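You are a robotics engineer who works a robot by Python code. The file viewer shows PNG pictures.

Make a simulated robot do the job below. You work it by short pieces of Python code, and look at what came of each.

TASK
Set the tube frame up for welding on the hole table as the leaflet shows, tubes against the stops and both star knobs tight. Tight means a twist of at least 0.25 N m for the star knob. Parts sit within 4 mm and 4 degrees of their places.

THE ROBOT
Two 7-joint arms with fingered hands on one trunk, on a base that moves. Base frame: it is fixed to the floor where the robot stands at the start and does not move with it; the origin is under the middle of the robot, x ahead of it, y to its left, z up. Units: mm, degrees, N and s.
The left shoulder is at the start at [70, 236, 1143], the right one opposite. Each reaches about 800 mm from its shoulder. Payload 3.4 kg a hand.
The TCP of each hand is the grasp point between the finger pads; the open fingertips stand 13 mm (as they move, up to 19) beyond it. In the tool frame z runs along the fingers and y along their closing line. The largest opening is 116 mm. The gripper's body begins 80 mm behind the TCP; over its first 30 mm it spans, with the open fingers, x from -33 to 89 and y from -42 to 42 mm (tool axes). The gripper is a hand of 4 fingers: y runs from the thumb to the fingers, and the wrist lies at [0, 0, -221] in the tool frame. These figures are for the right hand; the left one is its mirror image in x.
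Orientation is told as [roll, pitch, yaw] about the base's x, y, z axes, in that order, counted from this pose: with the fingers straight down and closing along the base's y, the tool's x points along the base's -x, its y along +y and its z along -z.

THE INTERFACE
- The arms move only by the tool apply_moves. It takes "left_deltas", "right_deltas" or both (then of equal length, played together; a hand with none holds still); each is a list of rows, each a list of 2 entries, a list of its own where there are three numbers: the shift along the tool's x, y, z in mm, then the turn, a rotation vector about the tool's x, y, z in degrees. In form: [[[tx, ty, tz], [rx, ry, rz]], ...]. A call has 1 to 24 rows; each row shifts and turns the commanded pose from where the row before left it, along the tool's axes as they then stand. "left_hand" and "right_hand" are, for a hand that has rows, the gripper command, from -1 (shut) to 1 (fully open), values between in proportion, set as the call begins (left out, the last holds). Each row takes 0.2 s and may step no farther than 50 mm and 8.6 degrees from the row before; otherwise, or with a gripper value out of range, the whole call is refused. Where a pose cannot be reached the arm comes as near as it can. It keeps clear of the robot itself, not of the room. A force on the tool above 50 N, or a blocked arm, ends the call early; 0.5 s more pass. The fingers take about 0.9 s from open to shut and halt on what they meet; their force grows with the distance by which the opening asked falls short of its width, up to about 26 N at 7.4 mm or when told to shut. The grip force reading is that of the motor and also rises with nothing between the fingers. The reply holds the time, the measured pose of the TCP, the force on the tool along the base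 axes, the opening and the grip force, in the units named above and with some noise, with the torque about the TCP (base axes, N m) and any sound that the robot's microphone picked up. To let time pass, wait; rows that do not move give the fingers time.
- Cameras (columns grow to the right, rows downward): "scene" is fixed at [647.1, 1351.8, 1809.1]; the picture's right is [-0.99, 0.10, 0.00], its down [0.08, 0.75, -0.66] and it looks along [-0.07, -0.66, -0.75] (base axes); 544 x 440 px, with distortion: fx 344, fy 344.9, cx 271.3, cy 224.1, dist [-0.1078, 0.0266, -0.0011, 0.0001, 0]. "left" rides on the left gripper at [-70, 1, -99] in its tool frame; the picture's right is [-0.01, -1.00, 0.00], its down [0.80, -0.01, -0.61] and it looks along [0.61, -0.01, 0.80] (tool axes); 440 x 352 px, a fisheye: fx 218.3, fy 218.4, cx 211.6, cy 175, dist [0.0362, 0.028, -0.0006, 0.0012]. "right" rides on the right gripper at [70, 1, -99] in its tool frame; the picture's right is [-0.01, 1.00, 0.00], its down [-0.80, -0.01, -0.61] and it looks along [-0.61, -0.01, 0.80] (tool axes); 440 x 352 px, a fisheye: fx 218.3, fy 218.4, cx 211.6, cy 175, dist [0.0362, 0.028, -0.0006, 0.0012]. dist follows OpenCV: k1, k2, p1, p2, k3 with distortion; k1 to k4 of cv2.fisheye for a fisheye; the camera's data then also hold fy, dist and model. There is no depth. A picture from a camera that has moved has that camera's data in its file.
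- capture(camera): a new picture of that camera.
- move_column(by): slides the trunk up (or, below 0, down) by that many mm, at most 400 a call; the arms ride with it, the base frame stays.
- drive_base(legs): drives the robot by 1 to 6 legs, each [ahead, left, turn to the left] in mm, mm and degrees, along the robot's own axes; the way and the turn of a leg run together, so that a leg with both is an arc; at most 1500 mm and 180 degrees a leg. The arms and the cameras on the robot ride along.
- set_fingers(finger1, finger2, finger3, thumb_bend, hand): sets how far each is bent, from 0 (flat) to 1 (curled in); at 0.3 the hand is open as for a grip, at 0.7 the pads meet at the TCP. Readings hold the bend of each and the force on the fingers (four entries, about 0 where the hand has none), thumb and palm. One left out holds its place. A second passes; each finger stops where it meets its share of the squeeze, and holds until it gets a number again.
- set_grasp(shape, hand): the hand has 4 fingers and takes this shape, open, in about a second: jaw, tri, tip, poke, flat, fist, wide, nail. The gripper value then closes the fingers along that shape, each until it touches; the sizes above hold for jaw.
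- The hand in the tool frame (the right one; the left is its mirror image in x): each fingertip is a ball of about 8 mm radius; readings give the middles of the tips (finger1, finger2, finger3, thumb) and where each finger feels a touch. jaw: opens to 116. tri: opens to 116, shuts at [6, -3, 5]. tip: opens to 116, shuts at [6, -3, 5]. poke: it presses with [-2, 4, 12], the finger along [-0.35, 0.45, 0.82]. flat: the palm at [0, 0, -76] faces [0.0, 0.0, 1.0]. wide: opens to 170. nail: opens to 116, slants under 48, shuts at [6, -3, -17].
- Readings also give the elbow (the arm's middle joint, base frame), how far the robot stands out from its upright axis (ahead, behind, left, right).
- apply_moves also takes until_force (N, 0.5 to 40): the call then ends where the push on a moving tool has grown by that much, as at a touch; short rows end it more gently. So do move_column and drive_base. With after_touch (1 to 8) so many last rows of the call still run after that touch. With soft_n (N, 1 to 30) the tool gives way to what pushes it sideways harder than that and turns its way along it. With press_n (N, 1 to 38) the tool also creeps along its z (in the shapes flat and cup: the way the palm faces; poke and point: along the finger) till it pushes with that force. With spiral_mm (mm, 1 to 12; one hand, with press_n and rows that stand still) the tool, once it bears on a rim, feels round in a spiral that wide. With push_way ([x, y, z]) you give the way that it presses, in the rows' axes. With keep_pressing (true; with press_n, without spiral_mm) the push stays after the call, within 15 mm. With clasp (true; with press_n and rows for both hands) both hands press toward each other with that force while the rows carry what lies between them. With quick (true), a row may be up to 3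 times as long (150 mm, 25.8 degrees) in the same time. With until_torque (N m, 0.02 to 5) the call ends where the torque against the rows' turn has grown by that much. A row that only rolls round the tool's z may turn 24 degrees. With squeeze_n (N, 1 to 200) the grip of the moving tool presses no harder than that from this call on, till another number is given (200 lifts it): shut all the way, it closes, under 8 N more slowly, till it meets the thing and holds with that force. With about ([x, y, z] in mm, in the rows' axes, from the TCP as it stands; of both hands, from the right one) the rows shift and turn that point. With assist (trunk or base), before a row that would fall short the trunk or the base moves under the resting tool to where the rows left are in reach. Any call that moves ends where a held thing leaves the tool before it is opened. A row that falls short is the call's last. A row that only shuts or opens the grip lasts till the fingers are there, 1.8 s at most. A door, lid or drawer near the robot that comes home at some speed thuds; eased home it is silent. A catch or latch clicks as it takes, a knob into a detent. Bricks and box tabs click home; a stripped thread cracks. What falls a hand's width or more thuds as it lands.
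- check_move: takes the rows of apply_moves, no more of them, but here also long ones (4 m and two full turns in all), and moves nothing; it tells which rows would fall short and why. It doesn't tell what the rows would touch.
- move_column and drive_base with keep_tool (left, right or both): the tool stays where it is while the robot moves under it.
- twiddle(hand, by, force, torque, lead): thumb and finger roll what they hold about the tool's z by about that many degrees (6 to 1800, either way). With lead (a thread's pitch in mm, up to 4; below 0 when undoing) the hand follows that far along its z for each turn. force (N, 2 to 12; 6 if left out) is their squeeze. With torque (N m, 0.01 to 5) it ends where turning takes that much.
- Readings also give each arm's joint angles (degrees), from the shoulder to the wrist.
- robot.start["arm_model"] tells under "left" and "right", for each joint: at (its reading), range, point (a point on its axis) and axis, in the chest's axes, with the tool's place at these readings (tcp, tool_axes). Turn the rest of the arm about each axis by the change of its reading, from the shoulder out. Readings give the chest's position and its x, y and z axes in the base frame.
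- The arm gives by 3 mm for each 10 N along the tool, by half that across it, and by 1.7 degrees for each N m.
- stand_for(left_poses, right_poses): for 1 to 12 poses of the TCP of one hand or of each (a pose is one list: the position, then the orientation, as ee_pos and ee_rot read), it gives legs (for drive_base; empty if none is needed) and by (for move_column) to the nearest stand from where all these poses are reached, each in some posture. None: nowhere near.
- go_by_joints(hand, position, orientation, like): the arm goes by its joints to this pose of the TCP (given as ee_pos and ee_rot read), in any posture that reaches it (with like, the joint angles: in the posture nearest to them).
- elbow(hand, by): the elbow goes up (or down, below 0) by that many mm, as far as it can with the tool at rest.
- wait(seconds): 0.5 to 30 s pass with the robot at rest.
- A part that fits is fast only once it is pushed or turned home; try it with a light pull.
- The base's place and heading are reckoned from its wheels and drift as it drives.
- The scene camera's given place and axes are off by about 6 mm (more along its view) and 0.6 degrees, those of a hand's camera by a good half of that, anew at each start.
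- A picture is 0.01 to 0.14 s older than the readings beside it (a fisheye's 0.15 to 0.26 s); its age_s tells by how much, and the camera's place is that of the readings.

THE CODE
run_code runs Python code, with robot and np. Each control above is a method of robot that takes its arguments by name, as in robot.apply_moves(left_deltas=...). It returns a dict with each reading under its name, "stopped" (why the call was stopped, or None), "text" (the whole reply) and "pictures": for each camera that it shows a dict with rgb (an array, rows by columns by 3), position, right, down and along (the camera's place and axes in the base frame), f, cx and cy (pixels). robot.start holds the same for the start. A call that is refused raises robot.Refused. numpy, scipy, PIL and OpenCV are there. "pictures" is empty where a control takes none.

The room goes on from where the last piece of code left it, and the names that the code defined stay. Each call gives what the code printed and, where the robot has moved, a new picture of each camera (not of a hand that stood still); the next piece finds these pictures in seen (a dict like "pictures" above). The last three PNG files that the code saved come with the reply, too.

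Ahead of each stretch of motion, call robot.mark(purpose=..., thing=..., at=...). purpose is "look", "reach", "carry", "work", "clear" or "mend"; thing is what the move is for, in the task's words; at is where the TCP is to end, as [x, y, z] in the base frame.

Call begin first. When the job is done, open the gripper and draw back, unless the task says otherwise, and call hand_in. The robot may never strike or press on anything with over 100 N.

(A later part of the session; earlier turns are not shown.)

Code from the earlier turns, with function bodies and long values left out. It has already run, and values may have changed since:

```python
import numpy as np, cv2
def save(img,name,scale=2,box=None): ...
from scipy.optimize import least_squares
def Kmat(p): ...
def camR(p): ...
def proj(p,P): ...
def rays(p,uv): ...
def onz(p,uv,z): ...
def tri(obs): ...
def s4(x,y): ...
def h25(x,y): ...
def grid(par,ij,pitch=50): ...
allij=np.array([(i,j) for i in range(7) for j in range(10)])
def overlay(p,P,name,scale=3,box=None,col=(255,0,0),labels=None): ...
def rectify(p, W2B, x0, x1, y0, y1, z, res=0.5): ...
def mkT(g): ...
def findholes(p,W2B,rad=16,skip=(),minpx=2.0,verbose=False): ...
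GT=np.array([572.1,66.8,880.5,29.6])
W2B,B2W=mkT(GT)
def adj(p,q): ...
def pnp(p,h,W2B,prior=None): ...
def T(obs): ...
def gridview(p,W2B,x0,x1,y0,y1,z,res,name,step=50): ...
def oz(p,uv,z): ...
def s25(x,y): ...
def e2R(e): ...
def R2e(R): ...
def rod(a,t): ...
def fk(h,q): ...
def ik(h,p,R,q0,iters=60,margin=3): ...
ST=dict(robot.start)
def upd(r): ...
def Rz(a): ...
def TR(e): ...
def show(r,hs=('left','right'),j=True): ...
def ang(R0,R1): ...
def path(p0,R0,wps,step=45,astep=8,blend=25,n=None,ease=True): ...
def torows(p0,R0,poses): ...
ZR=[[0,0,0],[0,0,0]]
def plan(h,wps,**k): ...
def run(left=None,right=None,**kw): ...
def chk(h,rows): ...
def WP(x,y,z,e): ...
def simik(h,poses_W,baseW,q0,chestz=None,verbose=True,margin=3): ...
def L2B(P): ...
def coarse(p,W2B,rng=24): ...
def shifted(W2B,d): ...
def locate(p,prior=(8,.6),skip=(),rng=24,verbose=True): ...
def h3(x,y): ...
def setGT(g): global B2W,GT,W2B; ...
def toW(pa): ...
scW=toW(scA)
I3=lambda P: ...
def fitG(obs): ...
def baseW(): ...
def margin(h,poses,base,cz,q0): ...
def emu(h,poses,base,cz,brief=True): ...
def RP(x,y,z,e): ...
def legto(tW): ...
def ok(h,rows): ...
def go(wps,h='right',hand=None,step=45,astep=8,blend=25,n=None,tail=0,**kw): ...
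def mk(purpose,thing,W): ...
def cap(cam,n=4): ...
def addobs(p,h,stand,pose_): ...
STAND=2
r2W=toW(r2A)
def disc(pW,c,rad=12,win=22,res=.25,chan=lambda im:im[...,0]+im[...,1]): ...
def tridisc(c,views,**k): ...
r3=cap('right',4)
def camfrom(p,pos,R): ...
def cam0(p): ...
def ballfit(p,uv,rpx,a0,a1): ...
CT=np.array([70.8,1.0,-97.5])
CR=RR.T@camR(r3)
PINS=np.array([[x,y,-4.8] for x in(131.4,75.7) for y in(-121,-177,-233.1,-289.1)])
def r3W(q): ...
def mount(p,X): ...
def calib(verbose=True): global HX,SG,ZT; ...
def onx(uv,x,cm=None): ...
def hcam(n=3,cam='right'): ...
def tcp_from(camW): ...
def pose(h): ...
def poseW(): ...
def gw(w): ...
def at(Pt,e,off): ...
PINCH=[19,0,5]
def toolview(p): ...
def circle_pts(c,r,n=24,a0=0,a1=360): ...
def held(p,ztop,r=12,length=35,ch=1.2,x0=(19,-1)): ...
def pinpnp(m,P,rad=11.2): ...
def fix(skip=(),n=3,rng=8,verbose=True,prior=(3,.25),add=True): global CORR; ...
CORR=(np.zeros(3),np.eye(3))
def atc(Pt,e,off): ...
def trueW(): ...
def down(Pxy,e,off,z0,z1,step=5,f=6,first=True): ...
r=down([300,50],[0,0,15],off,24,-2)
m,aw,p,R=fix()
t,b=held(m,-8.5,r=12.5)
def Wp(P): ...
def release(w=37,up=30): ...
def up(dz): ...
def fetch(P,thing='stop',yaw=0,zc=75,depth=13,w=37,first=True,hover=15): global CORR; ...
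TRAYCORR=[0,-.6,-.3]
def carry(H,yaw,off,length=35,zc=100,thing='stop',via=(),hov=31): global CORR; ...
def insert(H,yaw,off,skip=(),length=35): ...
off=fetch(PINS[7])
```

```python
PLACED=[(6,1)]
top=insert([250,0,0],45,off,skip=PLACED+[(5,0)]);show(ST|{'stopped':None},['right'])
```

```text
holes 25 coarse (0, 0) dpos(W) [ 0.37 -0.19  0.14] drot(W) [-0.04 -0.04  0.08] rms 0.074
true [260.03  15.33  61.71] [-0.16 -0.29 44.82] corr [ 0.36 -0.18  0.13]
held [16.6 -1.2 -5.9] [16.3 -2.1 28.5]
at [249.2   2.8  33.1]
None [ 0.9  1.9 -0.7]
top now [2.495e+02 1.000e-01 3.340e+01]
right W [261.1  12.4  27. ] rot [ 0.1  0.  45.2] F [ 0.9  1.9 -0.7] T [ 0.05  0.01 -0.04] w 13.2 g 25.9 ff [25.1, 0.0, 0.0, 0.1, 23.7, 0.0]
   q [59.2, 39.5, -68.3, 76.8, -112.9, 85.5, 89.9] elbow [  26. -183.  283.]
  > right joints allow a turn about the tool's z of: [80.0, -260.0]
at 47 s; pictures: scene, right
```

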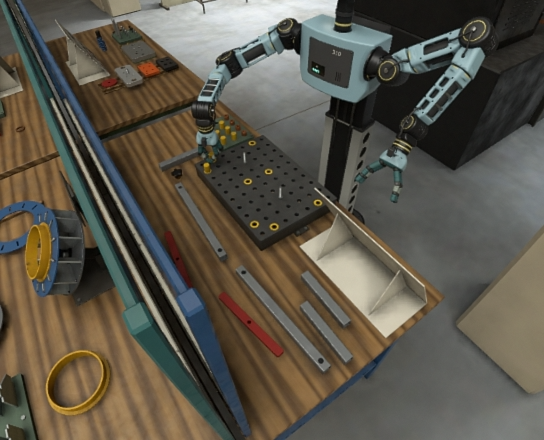

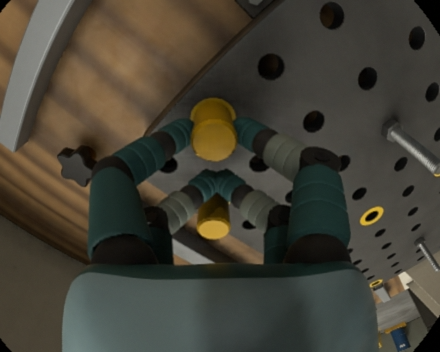

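```python
def place_stop(k,ij,yaw,zin=75,zc=115,via=(),pyaw=0):
    release()
    off=fetch(PINS[k],zc=zin,yaw=pyaw);H=[50*ij[0],50*ij[1],0];carry(H,yaw,off,zc=zc,via=via)
    top=insert(H,yaw,off,skip=PLACED+[ij])
    if top[2]>37.5 or np.hypot(*(top[:2]-H[:2]))>2.5: raise RuntimeError('not seated?')
    PLACED.append(ij)
PLACED.append((5,0))
place_stop(2,(4,4),30)
place_stop(6,(2,4),30,zin=95)
```

```text
hover err [ 1.3  0.3 -2.1]
grip [2.5, 0.0, 0.0, 0.1, 2.5, 0.0] [[19.2, 11.2, 5.6], None, None, [18.6, -11.9, 3.5]] top in tool [19.9 -0.4 -7.7]
Traceback (most recent call last):
  File "code35", line 9, in <module>
    place_stop(2,(4,4),30)
    ~~~~~~~~~~^^^^^^^^^^^^
  File "code35", line 4, in place_stop
    off=fetch(PINS[k],zc=zin,yaw=pyaw);H=[50*ij[0],50*ij[1],0];carry(H,yaw,off,zc=zc,via=via)
  File "code33", line 24, in fetch
    if min(ST['right_finger forces'][0],ST['right_finger forces'][4])<8: raise RuntimeError('weak grip')
                                                                         ^^^^^^^^^^^^^^^^^^^^^^^^^^^^^^^
RuntimeError: weak grip
at 54 s; pictures: scene, right
```

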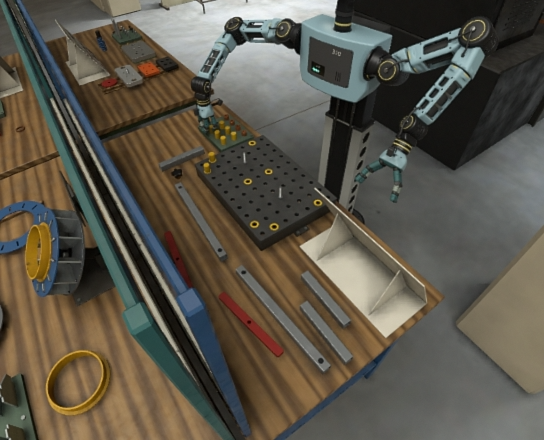

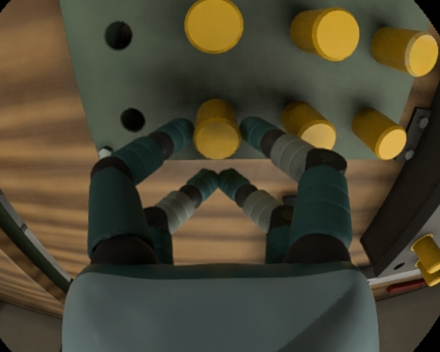

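```python
def firm(need=8,idx=(0,4)):
    for i in range(2):
        if min(ST['right_finger forces'][k] for k in idx)>=need: return
        upd(robot.wait(seconds=0.5))
    if min(ST['right_finger forces'][k] for k in idx)<need: raise RuntimeError('weak grip')
def fetch(P,thing='stop',yaw=0,zc=75,depth=13,w=37,first=True,hover=15,via=()):
    global CORR
    mk('reach',thing,np.array(P)+Rz(yaw)@[19,0,-depth+5])
    p,R=poseW();CORR=(np.array(TRAYCORR,float),np.eye(3));e=[0,0,yaw]
    wps=[]
    if first and p[2]<zc-5: wps.append(up(zc-p[2]))
    wps+=list(via)+[atc([P[0],P[1],max(zc-25,P[2]+hover+20)],e,PINCH),atc([P[0],P[1],P[2]+hover],e,PINCH)]
    r=go(wps,hand=gw(w),blend=30)
    if r['stopped']: show(r,['right']);raise RuntimeError('stopped')
    p,R=trueW();print('hover err',(p+R@PINCH-[P[0],P[1],P[2]+hover]).round(1))
    r=go([atc([P[0],P[1],P[2]+4],e,PINCH),atc([P[0],P[1],P[2]-depth],e,PINCH)],step=13,blend=5)
    if r['stopped']: show(r,['right']);raise RuntimeError('stopped')
    r=run(right=[ZR]*4,right_hand=-1);firm()
    p,R=trueW();off=R.T@(np.array(P)-p)
    print('grip',ST['right_finger forces'],ST.get('right_touch'),'top in tool',off.round(1))
    return off
firm();print(ST['right_finger forces'])
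p,R=trueW();off=R.T@(PINS[2]-p)
carry([200,200,0],30,off,zc=115);top=insert([200,200,0],30,off,skip=PLACED+[(4,4)])
assert top[2]<37.5
PLACED.append((4,4))
place_stop(6,(2,4),30,zin=95)
```

```text
[23.7, 0.0, 0.0, 0.0, 23.7, 0.1]
F [0.0, -0.4, -2.3] [24.1, 0.0, 0.0, 0.1, 24.1, 0.0] q [66.2, 12.1, -72.7, 68.6, -116.1, 91.8, 123.5]
holes 22 coarse (2, 1) dpos(W) [-1.65  0.48  0.01] drot(W) [-0.05 -0.    0.06] rms 0.087
true [212.87 210.14  62.02] [-0.11  0.09 30.34] corr [-1.69  0.46 -0.02]
held [18.6  0.6 -7.5] [17.8 -0.4 26.9]
at [196.5 201.2  35.2]
stopped in row 8 (right hand): the force on the tool changed by as much as was asked; the commanded pose now lies on the row's line, as far along as the tool got [-0.9  0.4  0. ]
top now [200.1 200.3  33.6]
hover err [2.1 0.  0.6]
grip [25.5, 0.0, 0.1, 0.1, 25.2, 0.1] [[19.1, 12.2, 3.6], None, None, [18.1, -12.5, 3.3]] top in tool [20.3  0.9 -7.7]
F [0.5, -0.9, -1.6] [25.1, 0.0, 0.1, 0.0, 25.0, 0.0] q [58.7, 18.8, -73.8, 93.9, -119.7, 96.2, 140.8]
holes 29 coarse (1, 0) dpos(W) [-1.09  0.15  0.43] drot(W) [ 0.08 -0.04  0.02] rms 0.151
true [116.52 209.18  57.29] [-0.17 -0.19 29.71] corr [-1.04  0.33  0.53]
held [19.9  0.5 -7.1] [18.7 -0.3 27.3]
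at [ 99.1 199.7  29.9]
stopped in row 6 (right hand): the force on the tool changed by as much as was asked; the commanded pose now lies on the row's line, as far along as the tool got [-1.2  1.7 -2.9]
top now [101.1 200.3  49.4]
Traceback (most recent call last):
  File "code36", line 28, in <module>
    place_stop(6,(2,4),30,zin=95)
    ~~~~~~~~~~^^^^^^^^^^^^^^^^^^^
  File "code35", line 6, in place_stop
    if top[2]>37.5 or np.hypot(*(top[:2]-H[:2]))>2.5: raise RuntimeError('not seated?')
                                                      ^^^^^^^^^^^^^^^^^^^^^^^^^^^^^^^^^
RuntimeError: not seated?
at 78 s; pictures: scene, right
```

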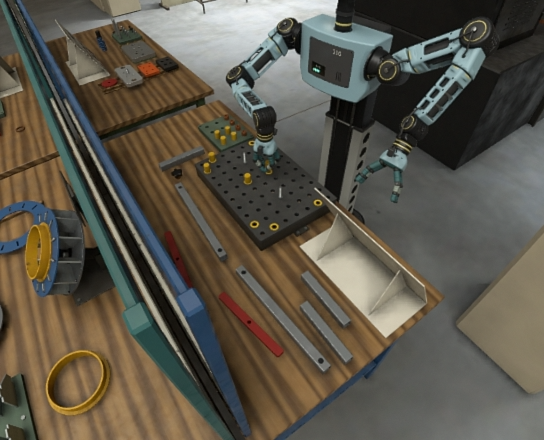

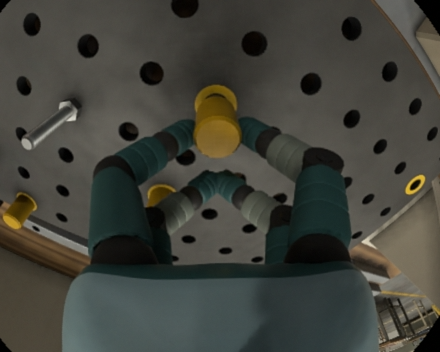

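```python
print(ST['text'][ST['text'].find('right_ee_pos'):])
m,aw,p,R=fix(skip=PLACED+[(2,4)],add=False);t,b=held(m,-7.7,r=12.5,x0=(20,0));print(t.round(1),b.round(1),(p+R@t).round(1),(p+R@b).round(1))
overlay(aw,np.vstack([circle_pts([100,200,0],8.5)]),'a.png',9,(170,70,260,170))
```

```text
right_ee_pos: [570.5, 317.7, 927.2]
right_ee_rot: [0.4, -0.1, 60.9]
right_force: [-1.9, 0.9, -2.9]
right_torque: [0.1, 0.07, -0.06]
right_width: 14.7
right_grasp_force: 25.5
right_shape: tri
right_bend: [0.64, 0.72, 0.72, 0.62]
right_finger forces: [25.5, 0.1, 0.0, 0.0, 23.7, 0.0]
right_fingertips: [[18.6, 17.1, 3.7], [-19.7, 4.9, 2.9], [-19.2, -4.5, 2.6], [18.4, -18.1, 3.3]]
right_touch: [[18.9, 13.6, 4.3], -, -, [18.0, -11.8, 3.5]]
right_joint angles: [57.6, 18.5, -74.4, 92.0, -120.3, 94.2, 139.2]
right_elbow: [650.1, 20.5, 1138.3]
right joints allow a turn about the tool's z of: [60.0, -310.0]
trunk travel left (down, up): [-783.0, 157.0]
robot x, y, heading: [229.4, 43.2, 42.0]
stands out: [486.0, 263.0, 526.0, 361.0]
chest position: [231.6, 43.6, 1275.7]
chest axes: [[0.7421, 0.6703, -0.0017], [-0.6703, 0.7421, -0.0016], [0.0002, 0.0024, 1.0]]
stopped in row 6 (right hand): the force on the tool changed by as much as was asked; the commanded pose now lies on the row's line, as far along as the tool got
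holes 26 coarse (0, 1) dpos(W) [ 0.73  0.16 -1.75] drot(W) [-0.01  0.1   0.02] rms 0.131
true [118.33 209.87  41.74] [ 0.4   0.1  30.13] corr [ 0.53  0.16 -1.86]
[19.8  0.4 -7.1] [20.4  0.2 27.3] [101.1 200.3  48.9] [100.5 200.   14.5]
at 78 s; pictures: a.png
```

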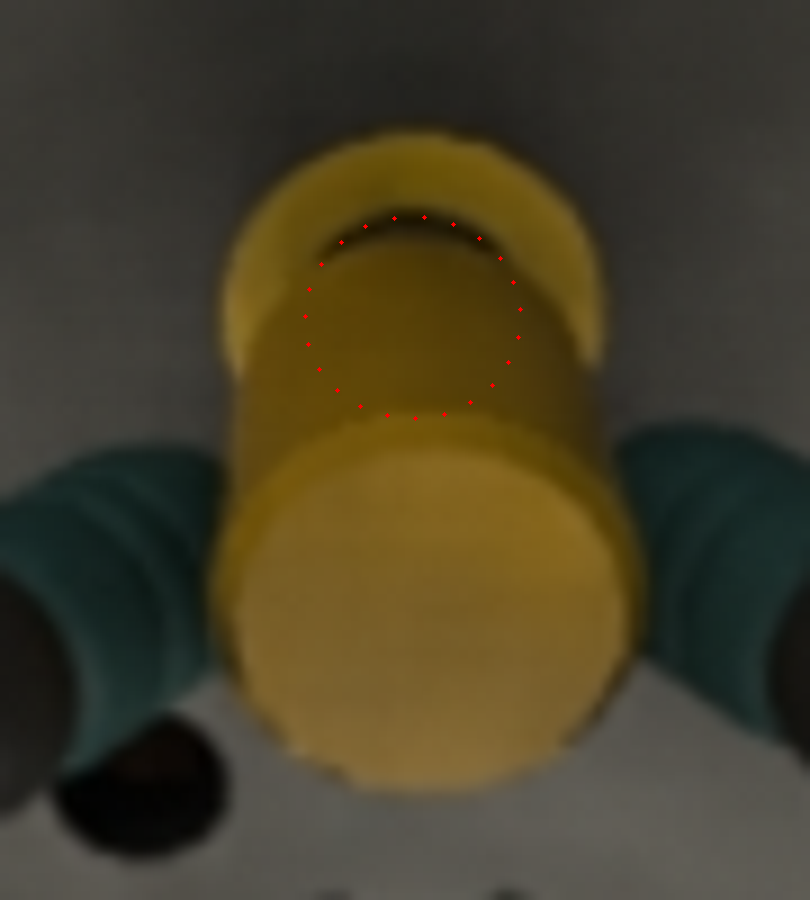

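```python
o=np.array([19.8,.4,27.3])
r=down([99.7,200.2],[0,0,30],o,13,-2.5,f=10);print(r['stopped'],ST['right_force'])
m,aw,p,R=fix(skip=PLACED+[(2,4)],add=False);t,b=held(m,-7.7,r=12.5,x0=(20,0));print((p+R@t).round(1))
```

```text
None [-1.0, 1.5, -0.2]
holes 24 coarse (0, -1) dpos(W) [-1.2   0.02  2.24] drot(W) [ 0.02  0.04 -0.03] rms 0.125
true [116.6  209.59  29.55] [-0.04 -0.15 30.08] corr [-1.25  0.02  2.21]
[ 99.2 199.4  36.6]
at 80 s; pictures: scene, right
```

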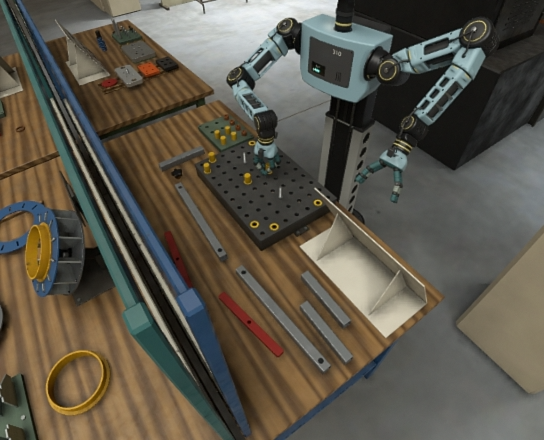

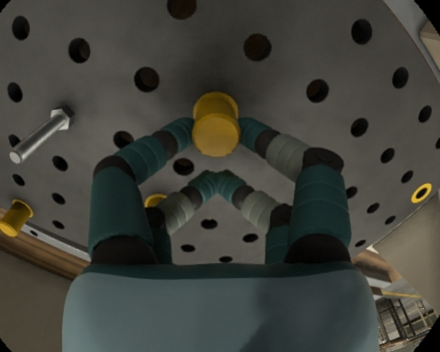

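```python
r=run(right=[[[0,0,2],[0,0,0]],[[0,0,2],[0,0,0]]],until_force=6);print(r['stopped'],ST['right_force'])
m,aw,p,R=fix(skip=PLACED+[(2,4)],add=False);t,b=held(m,-7.7,r=12.5,x0=(20,0));print((p+R@t).round(1))
PLACED.append((2,4))
def insert(H,yaw,off,skip=(),length=35,f=9):
    m,aw,p,R=fix(skip=skip);t,b=held(m,off[2],r=12.5,x0=off[:2]);print('held',t.round(1),b.round(1))
    if np.hypot(*(t[:2]-off[:2]))>3: raise RuntimeError('shifted')
    o=np.array([t[0],t[1]*.6+b[1]*.4,off[2]+length])
    z=(p+R@o)[2];print('at',(p+R@o).round(1))
    r=down(H,[0,0,yaw],o,z-4,H[2]-3,f=f);F=Rz(-GT[3])@ST['right_force'];print(r['stopped'],F.round(1))
    m,aw,p,R=fix(skip=skip,verbose=False,add=False);t,b=held(m,off[2],r=12.5,x0=off[:2]);top=p+R@(t-[0,0,.6]);print('top now',top.round(1))
    return top
place_stop(1,(1,0),0,zin=95,zc=85)
```

```text
None [0.4, 2.9, 3.0]
holes 24 coarse (2, 2) dpos(W) [-1.97 -1.79  0.43] drot(W) [-0.01 -0.03 -0.08] rms 0.113
true [116.81 209.79  24.89] [-0.07 -0.19 30.05] corr [-1.86 -1.89  0.46]
[100.1 200.   31.9]
hover err [-1.   0.5 -3.2]
grip [24.2, 0.2, 0.0, 0.1, 24.1, 0.0] [[19.5, 15.1, 3.6], None, None, [17.5, -10.1, 4.5]] top in tool [19.6  2.4 -5.4]
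F [0.4, -0.1, -2.0] [24.5, 0.0, 0.1, 0.1, 24.4, 0.1] q [43.5, 64.9, -63.4, 130.1, -114.7, 88.9, 162.3]
holes 25 coarse (0, 1) dpos(W) [ 0.05 -0.69  1.42] drot(W) [-0.19  0.1   0.  ] rms 0.07
true [68.14 -3.72 61.57] [ 0.01 -0.04 -0.08] corr [-0.14 -1.04  1.28]
held [17.1  2.8 -4.8] [17.4  1.5 29.6]
at [51.1 -1.4 31.9]
None [ 1.6 -2.2  1.6]
top now [50.   1.4 34.5]
at 95 s; pictures: scene, right
```

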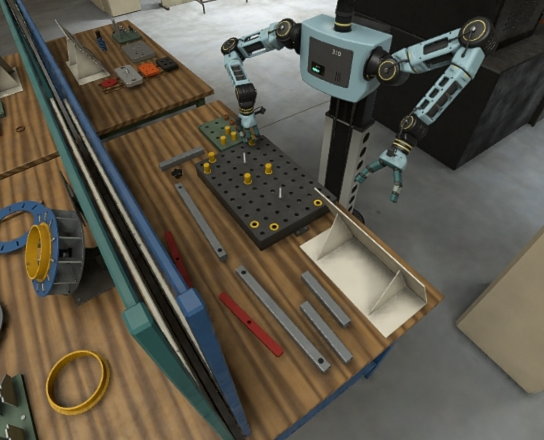

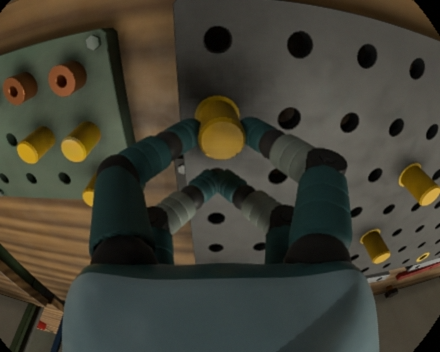

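```python
def seq(L): return [([x,y,z],[0,0,yw]) for x,y,z,yw in L]
L=[(95,-177,120,0),(300,50,120,30),(310,417,115,60),(310,417,27,60),(310,417,95,60),(200,100,95,30),(150,-121,60,0),(150,-121,-13,0),(150,-121,115,0),(220,200,115,40),(250,469,115,90),(250,469,27,90),(250,469,95,90),(170,100,95,45),(95,-121,70,0),(95,-121,-13,0),(95,-121,115,0),(150,150,115,45),(50,469,115,90),(50,469,27,90),(50,469,95,90),(435,215,60,90),(435,215,-48,90)]
L2=[(435,215,-48,90),(435,215,90,90),(272,225,90,90),(272,225,17,90),(272,225,90,90),(330,-150,70,0),(330,-150,-48,0),(330,-150,90,0),(150,27,90,0),(150,27,17,0)]
for base in[(-255,260,25),(-245,250,25),(-250,240,30),(-240,270,20)]:
    print(base,emu('right',seq(L),base,1273),'|',emu('right',seq(L2),base,1273))
calib()
```

```text
Traceback (most recent call last):
  File "code40", line 6, in <module>
    print(base,emu('right',seq(L),base,1273),'|',emu('right',seq(L2),base,1273))
               ~~~^^^^^^^^^^^^^^^^^^^^^^^^^^
  File "code16", line 9, in emu
    t=robot.check_move(**{h+'_deltas':torows(p0,R0,out)})['text']
      ~~~~~~~~~~~~~~~~^^^^^^^^^^^^^^^^^^^^^^^^^^^^^^^^^^^
Refused: row 19 goes too far
at 95 s; pictures: scene
```

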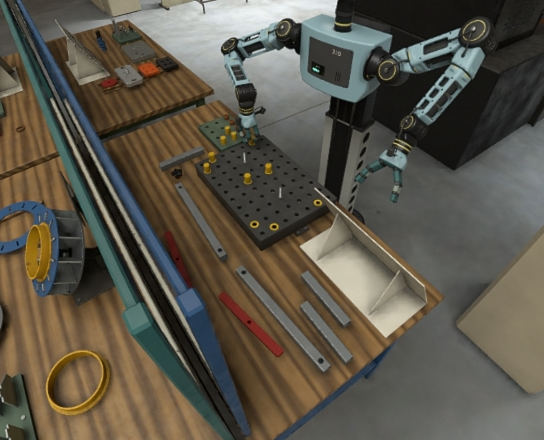

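```python
for base in[(-255,260,25),(-245,250,25),(-250,240,30),(-240,270,20)]:
    print(base,emu('right',seq(L[:13]),base,1273),'|',emu('right',seq(L[13:]),base,1273),'|',emu('right',seq([(250,100,100,45)]+L2),base,1273))
calib()
```

```text
(-255, 260, 25) every row is in reach | right hand would fall short: row 5, 6, 10 (row 5: joint 4 at its end (1 is at the shoulder); short by 186.0 mm and 30.0 degrees; the last pose is in reach with the trunk moved by -50.0 mm; with assist the robot looks for a place from which the rows are in reach) | right hand would fall short: row 2 (row 2: the arm is stretched; short by 7.0 mm and 1.0 degrees; another posture of the arm reaches the last pose; with assist the robot looks for a place from which the rows are in reach)
(-245, 250, 25) every row is in reach | right hand would fall short: row 5, 6, 7, 8, 9 (row 5: joint 4 at its end (1 is at the shoulder); short by 224.0 mm and 37.0 degrees; another posture of the arm reaches the last pose; with assist the robot looks for a place from which the rows are in reach) | every row is in reach
(-250, 240, 30) right hand would fall short: row 1 (row 1: joint 4 at its end (1 is at the shoulder); short by 265.0 mm and 13.0 degrees; another posture of the arm reaches the last pose; with assist the robot looks for a place from which the rows are in reach) | right hand would fall short: row 5, 6, 7, 8, 9 (row 5: joint 4 at its end (1 is at the shoulder); short by 239.0 mm and 39.0 degrees; another posture of the arm reaches the last pose; with assist the robot looks for a place from which the rows are in reach) | every row is in reach
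(-240, 270, 20) every row is in reach | right hand would fall short: row 5, 10 (row 5: joint 4 at its end (1 is at the shoulder); short by 174.0 mm and 28.0 degrees; the last pose is in reach with the trunk moved by -50.0 mm; with assist the robot looks for a place from which the rows are in reach) | right hand would fall short: row 2 (row 2: the arm is stretched; short by 11.0 mm and 2.0 degrees; another posture of the arm reaches the last pose; with assist the robot looks for a place from which the rows are in reach)
X [-2.36  4.5  -9.26 -0.08 -0.33  0.45] cam in tool [  72.88   -1.34 -107.59] z 884.7 {0: array([575.55,  66.46, 884.7 ,  29.57]), 1: array([572.68,  84.57, 884.7 ,  31.48]), 2: array([575.28,  77.27, 884.7 ,  30.58])}
[[ 0.    0.   -0.03  0.02  0.05 -0.  ]
 [ 0.   -0.   -1.08  0.11  0.04  0.  ]
 [ 0.83  0.5  -0.03 -0.08  0.02 -0.05]
 [-0.37  0.7   0.93  0.15 -0.06 -0.03]
 [ 0.03 -1.02  1.27  0.08  0.03 -0.06]
 [ 0.77  0.22 -0.25 -0.   -0.03  0.06]
 [-1.03  0.04 -0.36 -0.03 -0.    0.05]
 [-0.46  0.22  0.03  0.1   0.03 -0.  ]
 [ 0.5  -0.09  0.95 -0.18 -0.01 -0.02]
 [-0.4   0.23 -0.26  0.08  0.04 -0.13]
 [ 0.14 -0.8  -1.17 -0.18 -0.05  0.08]]
tips res [-0.2 -0.5 -0.3  0.4  0.3  0.4 -0.  -0.4  0.3 -0.3 -0.   0.1  0.2  0.6
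 -0.1 -0.1]
at 95 s; pictures: scene
```

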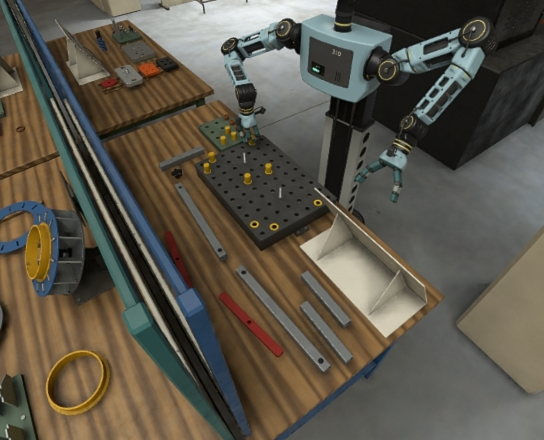

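```python
setGT(SG[2]);CM=mount(camfrom(r3,CT,CR),HX)
def shoulderW():
    b=baseW();return np.array([b[0],b[1],0])+Rz(b[2])@[69.5,-236,0]
def arcvia(A,B,z,yawA,yawB,Rmin=310):
    s=shoulderW()[:2];a=np.array(A[:2])-s;b=np.array(B[:2])-s
    t=np.clip(-a@(b-a)/((b-a)@(b-a)),0,1);d=np.linalg.norm(a+t*(b-a))
    ra,rb=np.linalg.norm(a),np.linalg.norm(b)
    if d>min(Rmin,ra-5,rb-5): return []
    ta,tb=np.arctan2(a[1],a[0]),np.arctan2(b[1],b[0]);out=[]
    for u in(.25,.5,.75):
        th=ta+u*(tb-ta);rr=max(Rmin,min(ra,rb)) if u==.5 else max(Rmin,(min(ra,rb)+(ra if u<.5 else rb))/2*.97)
        out.append(WP(s[0]+rr*np.cos(th),s[1]+rr*np.sin(th),z,[0,0,yawA+u*(yawB-yawA)]))
    return out
def fetch(P,thing='stop',yaw=0,zc=75,depth=13,w=37,first=True,hover=15,rad=11.2):
    global CORR,LAST
    T_=np.array(P)+Rz(yaw)@[19,0,-depth+5];mk('reach',thing,T_)
    p,R=poseW();CORR=(np.zeros(3),np.eye(3));e=[0,0,yaw]
    wps=[]
    if first and p[2]<zc-5: wps.append(up(zc-p[2]))
    wps+=arcvia(p,T_,zc,R2e(R)[2],yaw)+[atc([P[0],P[1],max(zc-25,P[2]+hover+20)],e,PINCH),atc([P[0],P[1],P[2]+hover],e,PINCH)]
    r=go(wps,hand=gw(w),blend=35)
    if r['stopped']: show(r,['right']);raise RuntimeError('stopped')
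    m=hcam(2);LAST=m;Pm=disc(toW(m),np.array(P,float),rad=rad);d=np.array(P)-Pm
    print('seen off by',d.round(1))
    if np.hypot(*d[:2])>6: raise RuntimeError('not where expected')
    CORR=(d,np.eye(3))
    r=go([atc([P[0],P[1],P[2]+4],e,PINCH),atc([P[0],P[1],P[2]-depth],e,PINCH)],step=13,blend=5)
    if r['stopped']: show(r,['right']);raise RuntimeError('stopped')
    r=run(right=[ZR]*4,right_hand=-1);firm()
    m=hcam(2);LAST=m;z=(B2W(ST['right_ee_pos'])[2]+poseW()[0][2])/2
    t,b=held(m,z*-1+P[2] if False else -(P[2]-z),r=12.5,x0=(19,0));off=np.array([t[0],t[1],-(P[2]-z)])
    print('grip',ST['right_finger forces'],'top in tool',off.round(1))
    return off
release()
off=fetch(PINS[4],yaw=90,zc=70)
mk('carry','stop',[310,417,27])
p,R=pose('right');z0=B2W(p)[2]
rows=torows(p,R,[(p+[0,0,z],R) for z in(5,14,28)])+torows(p+[0,0,28],R,path(p+[0,0,28],R,[WP(76,-102,70,[0,0,90]),WP(150,-70,122,[0,0,70])],step=42,blend=30));ok('right',rows)
r=run(right=rows);show(r,['right'])
```

```text
seen off by [0.2 1.2 0. ]
grip [23.1, 0.0, 0.0, 0.1, 23.1, 0.0] top in tool [17.6  0.3 -7.3]
right W [148.8 -72.  123.6] rot [-0.   0.5 69.9] F [-0.2 -0.9 -0.3] T [ 0.03 -0.02  0.  ] w 14.1 g 26.0 ff [23.4, 0.0, 0.0, 0.0, 23.3, 0.0]
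   q [55.4, 71.4, -59.7, 117.2, -100.8, 92.4, 74.3] elbow [ -53. -300.  338.]
  > right joints allow a turn about the tool's z of: [100.0, -240.0]
at 106 s; pictures: scene, right
```

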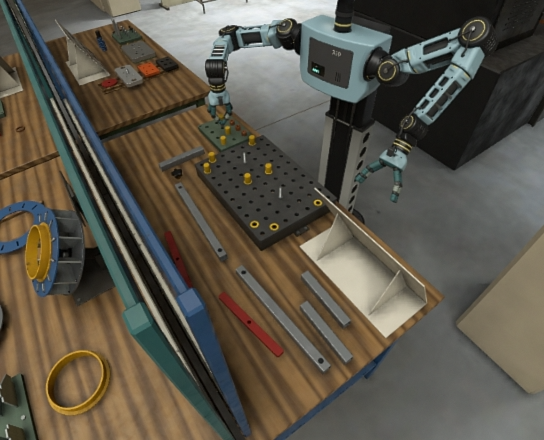

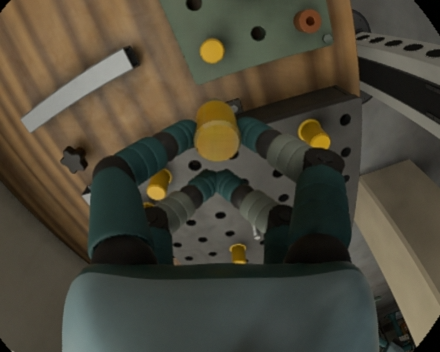

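```python
def reanchor(skip=(),rng=24,m=None):
    global STAND,CORR
    m=m or hcam(3);a,h=locate(m,prior=(15,1.5),rng=rng,skip=skip)
    def res(q): return np.r_[(proj(m,grid([q[0],q[1],q[3],q[2]],np.array(list(h.keys()))))-np.array([v[0] for v in h.values()])).ravel()]
    q=least_squares(res,[GT[0],GT[1],GT[3],GT[2]],loss='soft_l1').x
    print('shift',(q-GT[[0,1,3,2]]).round(2));aw=toW(a)
    setGT([q[0],q[1],ZT,q[2]]);STAND+=1;addobs(m['raw'],h,STAND,None);CORR=(np.zeros(3),np.eye(3));print('base',baseW().round(1))
    return m,aw
leg=legto((-243,255,24));print(leg)
r=upd(robot.drive_base(legs=[leg]));show(r)
m,aw=reanchor(skip=PLACED)
overlay(toW(m),np.c_[allij*50.,np.zeros(70)],'a.png',2.5)
```

```text
[np.float64(101.8), np.float64(81.5), np.float64(12.6)]
left W [-79.1 775.1 152.9] rot [  0.1 -44.3  23.9] F [-1.4 -0.6 -0.5] T [ 0.02 -0.   -0.01] w 115.7 g 0.1 ff [0.0, 0.0, 0.0, 0.0, 0.1, 0.0]
   q [20.5, 133.2, -63.6, 144.0, -14.5, -15.5, -148.5] elbow [-409.  672.  547.]
right W [257.4 145.8 123.4] rot [-0.2  0.3 82.6] F [-0.4 -0.1 -1.9] T [0.03 0.01 0.01] w 14.1 g 26.1 ff [23.0, 0.1, 0.0, 0.0, 23.1, 0.0]
   q [55.4, 71.3, -59.7, 117.2, -101.0, 92.3, 74.3] elbow [ 110. -120.  338.]
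holes 30 coarse (1, 6) dpos(W) [-2.26 -5.63 -0.69] drot(W) [ 0.09  0.   -0.26] rms 0.083
shift [0.03 4.89 0.24 0.41]
base [-246.4  247.6   23.6]
at 108 s; pictures: scene, right, left, a.png
```

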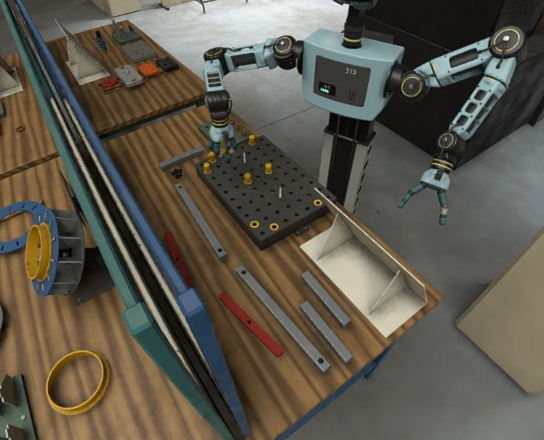

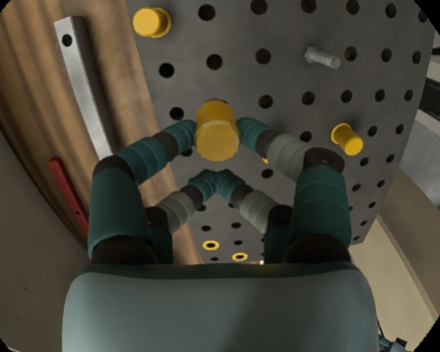

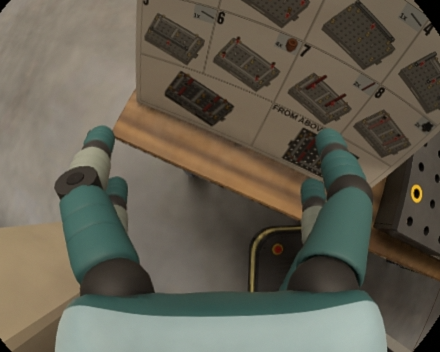

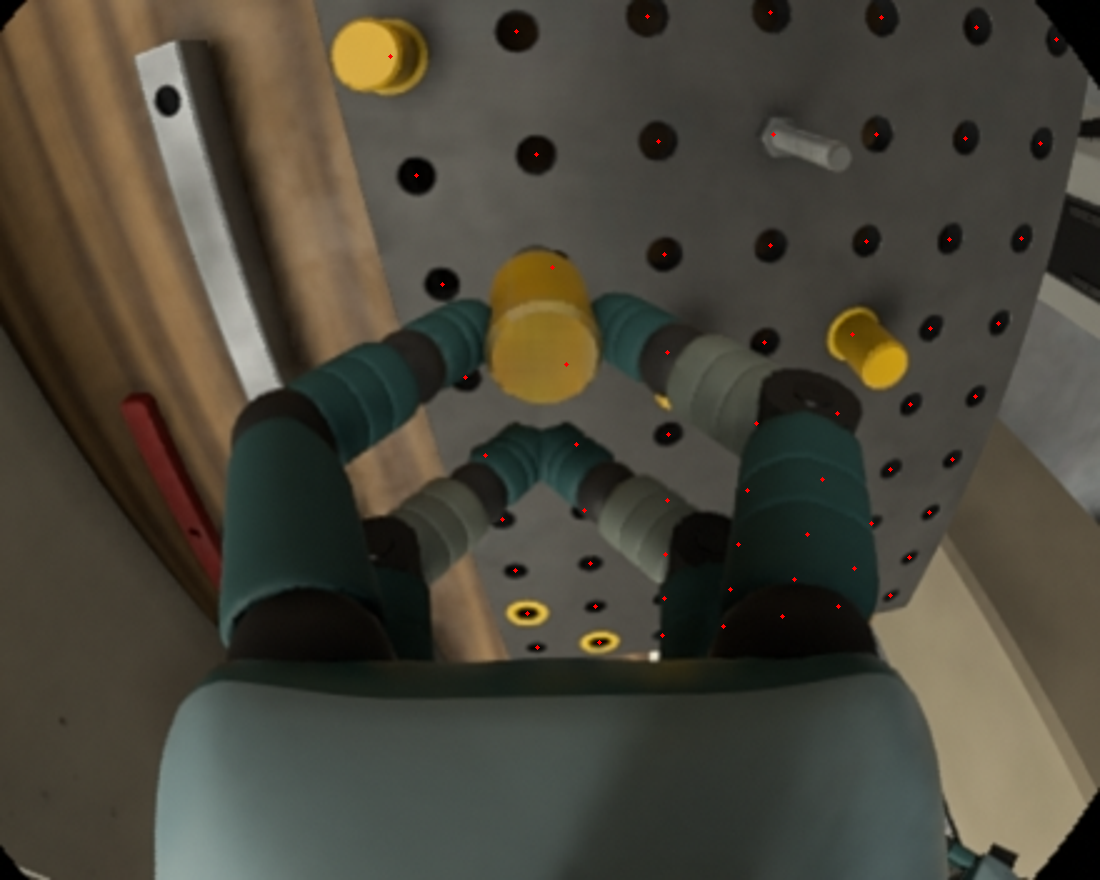

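```python
V={'a2':aw}
ob=off+[0,0,35];e=[0,0,75]
r=go([atc([300,400,62],e,ob),atc([300,400,31],e,ob)],blend=30);show(r,['right'])
top=insert([300,400,0],75,off,skip=PLACED+[(6,8)])
```

```text
right W [302.3 416.9  58.3] rot [ 0.  -0.2 75.1] F [-0.1  0.5 -1.3] T [ 0.05 -0.02  0.01] w 14.1 g 25.8 ff [23.5, 0.1, 0.1, 0.1, 23.5, 0.0]
   q [67.6, 10.1, -70.5, 56.7, -116.8, 89.7, 81.6] elbow [160. 145. 296.]
  > right joints allow a turn about the tool's z of: [100.0, -250.0]
holes 9 coarse (-4, -2) dpos(W) [ 3.11  2.2  -0.02] drot(W) [-0.02 -0.09 -0.01] rms 0.076
true [305.57 419.02  58.3 ] [-0.09 -0.18 75.09] corr [ 3.29  2.16 -0.01]
held [16.9  0.9 -6.7] [16.3 -0.2 27.7]
at [300.8 402.9  30.6]
None [-1.9  2.8  1.3]
top now [300.5 399.4  35.5]
at 113 s; pictures: scene, right
```

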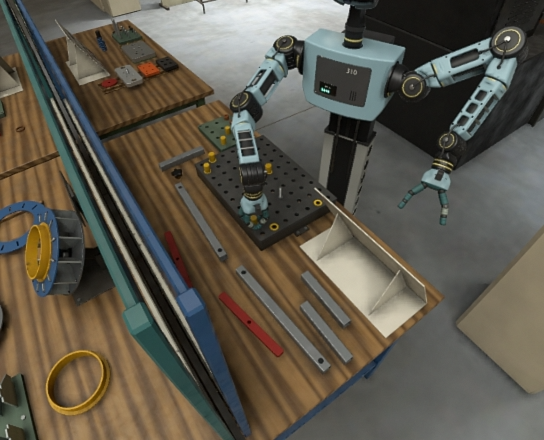

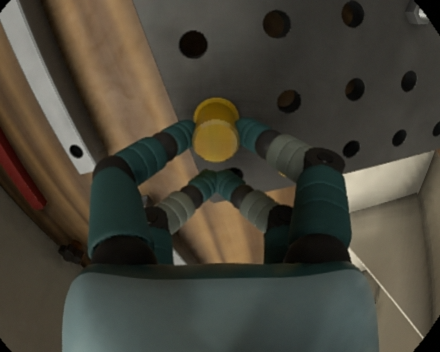

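```python
PLACED.append((6,8))
def carry(H,yaw,off,length=35,zc=100,thing='stop',hov=31,corr=(0,0,0),Rmin=310):
    global CORR
    T_=np.array([H[0],H[1],H[2]+off[2]+length])+Rz(yaw)@[off[0],0,0];mk('carry',thing,T_)
    p,R=pose('right');pw,Rw=poseW();z0=pw[2];CORR=(np.array(corr,float),np.eye(3));e=[0,0,yaw];ob=np.array(off)+[0,0,length]
    rows=torows(p,R,[(p+[0,0,z],R) for z in(5,14,28)]);p1=p+[0,0,28]
    wps=[(p+[0,0,zc-z0],R)]+arcvia(pw,T_,zc,R2e(Rw)[2],yaw,Rmin)+[atc([H[0],H[1],max(zc-ob[2],H[2]+hov+22)],e,ob),atc([H[0],H[1],H[2]+hov],e,ob)]
    rows+=torows(p1,R,path(p1,R,wps,step=46,blend=35))
    if len(rows)<=24: ok('right',rows)
    else: ok('right',torows(p,R,[(p1,R)]+path(p1,R,wps,step=80,astep=16,blend=35)))
    r=run(right=rows)
    if r['stopped']: show(r,['right']);raise RuntimeError('stopped')
    print('F',ST['right_force'],ST['right_finger forces'],'q',ST['right_joint angles'])
def place_stop(k,ij,yaw,zin=75,zc=115,pyaw=0,corr=(0,0,0)):
    release()
    off=fetch(PINS[k],zc=zin,yaw=pyaw);H=[50*ij[0],50*ij[1],0];carry(H,yaw,off,zc=zc,corr=corr)
    top=insert(H,yaw,off,skip=PLACED+[ij])
    if top[2]>37.5 or np.hypot(*(top[:2]-H[:2]))>2.5: raise RuntimeError('not seated?')
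    PLACED.append(ij)
place_stop(0,(5,9),60,zin=95,zc=118,pyaw=60,corr=(2,1,0))
```

```text
seen off by [ 0.4 -0.4  0. ]
grip [23.4, 0.0, 0.0, 0.1, 24.3, 0.1] top in tool [20.8  1.6 -9.6]
F [-0.3, 0.3, -1.7] [23.6, 0.0, 0.0, 0.1, 24.1, 0.0] q [66.0, 1.8, -69.3, 54.6, -120.9, 90.7, 101.8]
holes 5 coarse (-1, -2) dpos(W) [ 1.53  1.07 -0.11] drot(W) [0.1  0.02 0.01] rms 0.053
true [260.05 467.72  57.02] [-5.000e-02 -2.600e-01  6.022e+01] corr [ 1.47  1.26 -0.02]
held [22.1  1.2 -9. ] [20.6  0.4 25.4]
at [248.4 449.1  31.5]
None [-1.9  1.  -0.1]
top now [250.  449.   35.3]
at 131 s; pictures: scene, right
```

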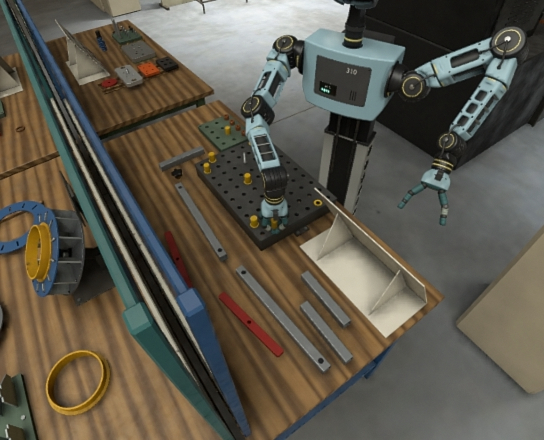

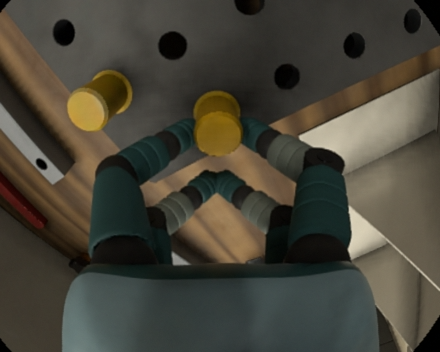

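```python
place_stop(5,(1,9),50,zin=95,zc=118,pyaw=45,corr=(1,1,0))
```

```text
seen off by [1.6 1.1 0. ]
grip [24.1, 0.1, 0.0, 0.0, 23.9, 0.0] top in tool [ 19.2  -1.3 -10.1]
F [0.1, 0.1, -0.4] [25.1, 0.0, 0.0, 0.1, 24.9, 0.0] q [62.6, 4.5, -83.7, 93.0, -117.7, 94.7, 149.7]
holes 12 coarse (-1, -3) dpos(W) [ 1.8   4.19 -0.33] drot(W) [-0.07  0.11  0.02] rms 0.07
true [ 60.98 467.99  56.54] [-0.09 -0.22 50.03] corr [ 1.57  4.07 -0.49]
held [20.  -0.8 -9.5] [19.  -1.7 24.9]
at [ 49.1 451.9  31.6]
stopped in row 6 (right hand): the force on the tool changed by as much as was asked; the commanded pose now lies on the row's line, as far along as the tool got [ 0.  -0.1  0.9]
top now [ 50.1 450.4  55. ]
Traceback (most recent call last):
  File "code46", line 2, in <module>
    place_stop(5,(1,9),50,zin=95,zc=118,pyaw=45,corr=(1,1,0))
    ~~~~~~~~~~^^^^^^^^^^^^^^^^^^^^^^^^^^^^^^^^^^^^^^^^^^^^^^^
  File "code45", line 19, in place_stop
    if top[2]>37.5 or np.hypot(*(top[:2]-H[:2]))>2.5: raise RuntimeError('not seated?')
                                                      ^^^^^^^^^^^^^^^^^^^^^^^^^^^^^^^^^
RuntimeError: not seated?
at 150 s; pictures: scene, right
```

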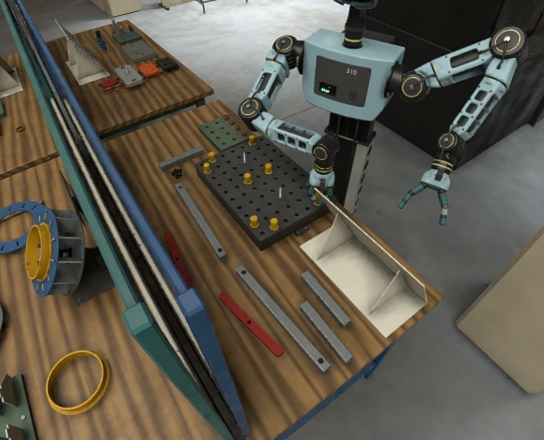

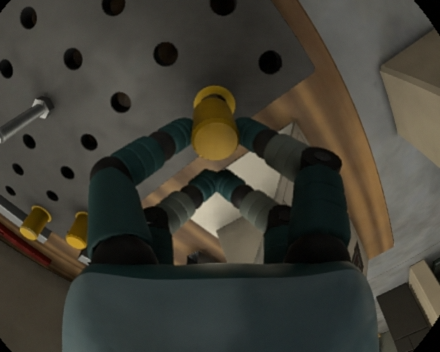

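```python
m,aw,p,R=fix(skip=PLACED+[(1,9)],add=False,n=6);t,b=held(m,-10.1,r=12.5,x0=(20,-1));print(t.round(1),b.round(1),(p+R@t).round(1),(p+R@b).round(1))
aw2=dict(aw);aw2['rgb']=np.clip(aw['rgb']*1.7,0,255).astype(np.uint8)
overlay(aw2,np.vstack([circle_pts([50,450,0],8.5)]),'a.png',12,(180,80,250,165))
show(ST|{'stopped':None},['right'])
```

```text
holes 11 coarse (-1, -1) dpos(W) [1.07 2.4  0.36] drot(W) [-0.16  0.07  0.01] rms 0.087
true [ 62.17 465.74  44.65] [-0.18  0.49 50.1 ] corr [0.92 2.1  0.15]
[19.5 -0.6 -9.5] [18.6 -2.1 24.9] [ 50.1 450.5  54.3] [ 51.8 449.9  19.9]
right W [ 61.2 463.6  44.5] rot [-0.1  0.3 50.1] F [ 0.  -0.1  0.9] T [ 0.03 -0.01  0.01] w 15.0 g 26.2 ff [26.2, 0.1, 0.1, 0.1, 25.8, 0.0]
   q [61.8, 4.6, -84.5, 91.8, -118.0, 93.7, 148.8] elbow [135. 164. 262.]
  > right joints allow a turn about the tool's z of: [50.0, -320.0]
  > stopped in row 6 (right hand): the force on the tool changed by as much as was asked; the commanded pose now lies on the row's line, as far along as the tool got
at 150 s; pictures: a.png
```

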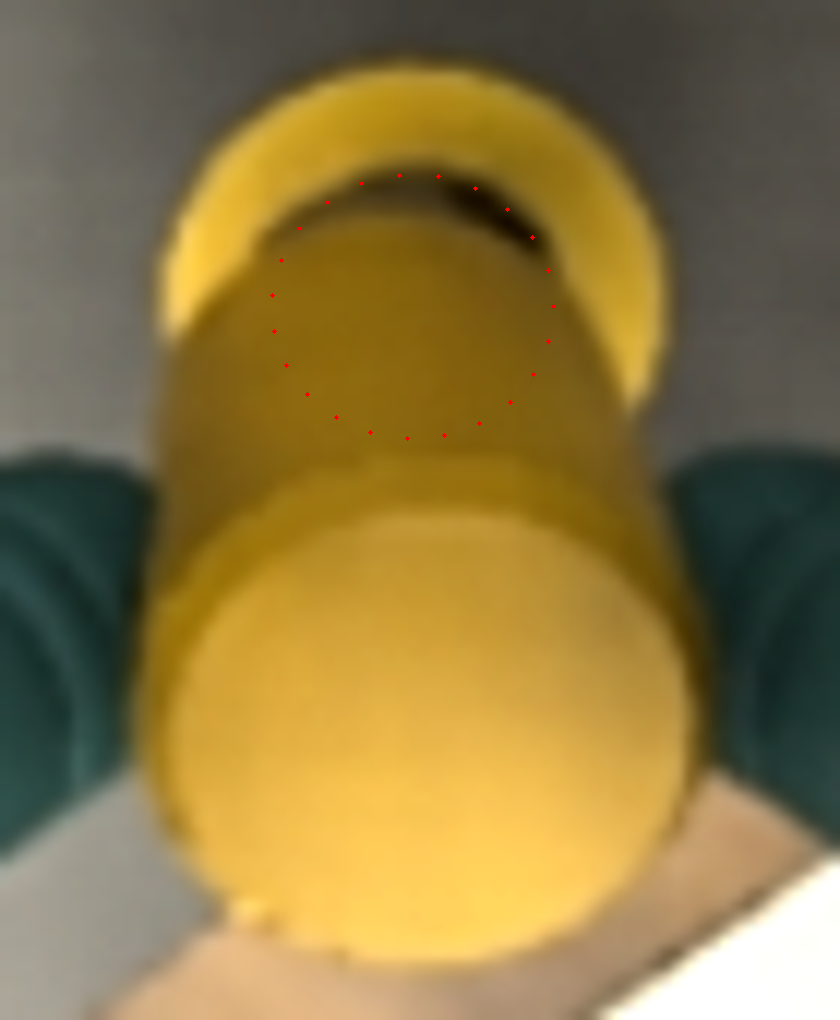

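```python
mk('mend','stop',[61,467,24])
rows=[[[0,.6,-1.2],[0,0,0]],[[0,1.4,0],[0,0,0]],[[0,0,1.5],[0,0,0]]]+[[[0,0,3],[0,0,0]]]*2+[[[0,0,4.5],[0,0,0]]]*4
r=run(right=rows,until_force=9);show(r,['right'])
m,aw,p,R=fix(skip=PLACED+[(1,9)],add=False);t,b=held(m,-10.1,r=12.5,x0=(20,-1));print((p+R@t).round(1))
```

```text
right W [ 59.4 464.9  22.2] rot [ 0.   0.2 50. ] F [-0.9  0.6  4.9] T [-0.    0.09 -0.03] w 15.1 g 25.6 ff [26.8, 0.0, 0.0, 0.0, 25.8, 0.1]
   q [60.1, 4.3, -86.2, 89.6, -119.7, 91.0, 148.0] elbow [132. 167. 253.]
  > right joints allow a turn about the tool's z of: [50.0, -320.0]
holes 8 coarse (-3, 1) dpos(W) [1.46 1.45 2.48] drot(W) [-0.1   0.05 -0.04] rms 0.096
true [ 60.79 466.12  24.59] [-0.    0.31 49.98] corr [1.4  1.23 2.34]
[ 49.4 450.8  34.2]
at 152 s; pictures: scene, right
```

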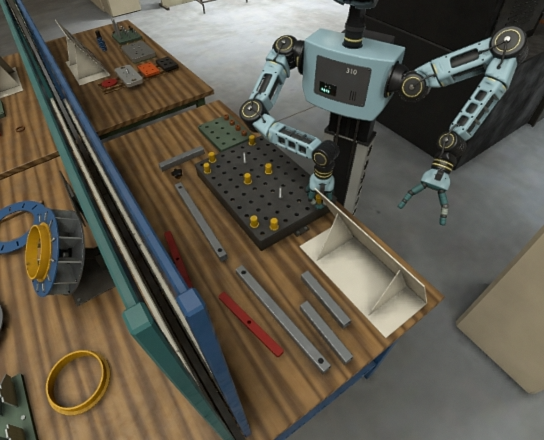

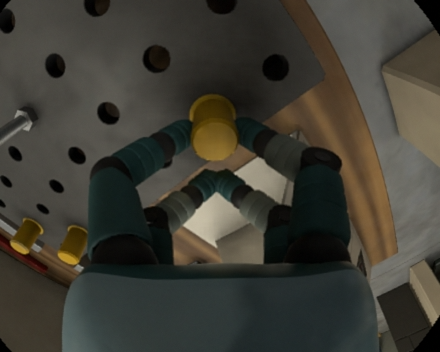

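```python
PLACED.append((1,9))
def scene(n=6):
    p=cap('scene',n);o=dict(scW);o['rgb']=p['rgb'];return o
def dark(pW,c,rad=8,win=18): return disc(pW,np.array(c,float),rad=rad,win=win,chan=lambda im:-im.mean(2))
for nm,c,vs in[('B right hole',(423.5,33,-35),(r2W,V['a2'],scW)),('B left hole',(447,401,-35),(scW,)),('A right hole',(427,526,-35),(r2W,scW)),('A left hole',(408,896,-35),(scW,))]:
    print(nm,[dark(v,c).round(1) for v in vs])
    if len(vs)>1: print('   ',tri([(v,proj(v,dark(v,c))[0]) for v in vs]))
gridview(V['a2'],I3,380,480,-20,200,-35,.2,'a.png',step=10)
gridview(scW,I3,380,490,-20,460,-35,.35,'b.png',step=50)
```

```text
B right hole [array([425. ,  33.3, -35. ]), array([424.3,  33.8, -35. ]), array([424.2,  32.3, -35. ])]
    (array([424.27883634,  33.40704328, -34.30525396]), [array([ 0.1, -0.1]), array([-0.4, -0.2]), array([0.1, 0. ])])
B left hole [array([446.6, 402.2, -35. ])]
A right hole [array([428.3, 527.9, -35. ]), array([427.2, 526.5, -35. ])]
    (array([427.58132494, 526.89493552, -34.21111187]), [array([ 0., -0.]), array([-0.,  0.])])
A left hole [array([408.1, 896.7, -35. ])]
at 152 s; pictures: a.png, b.png
```

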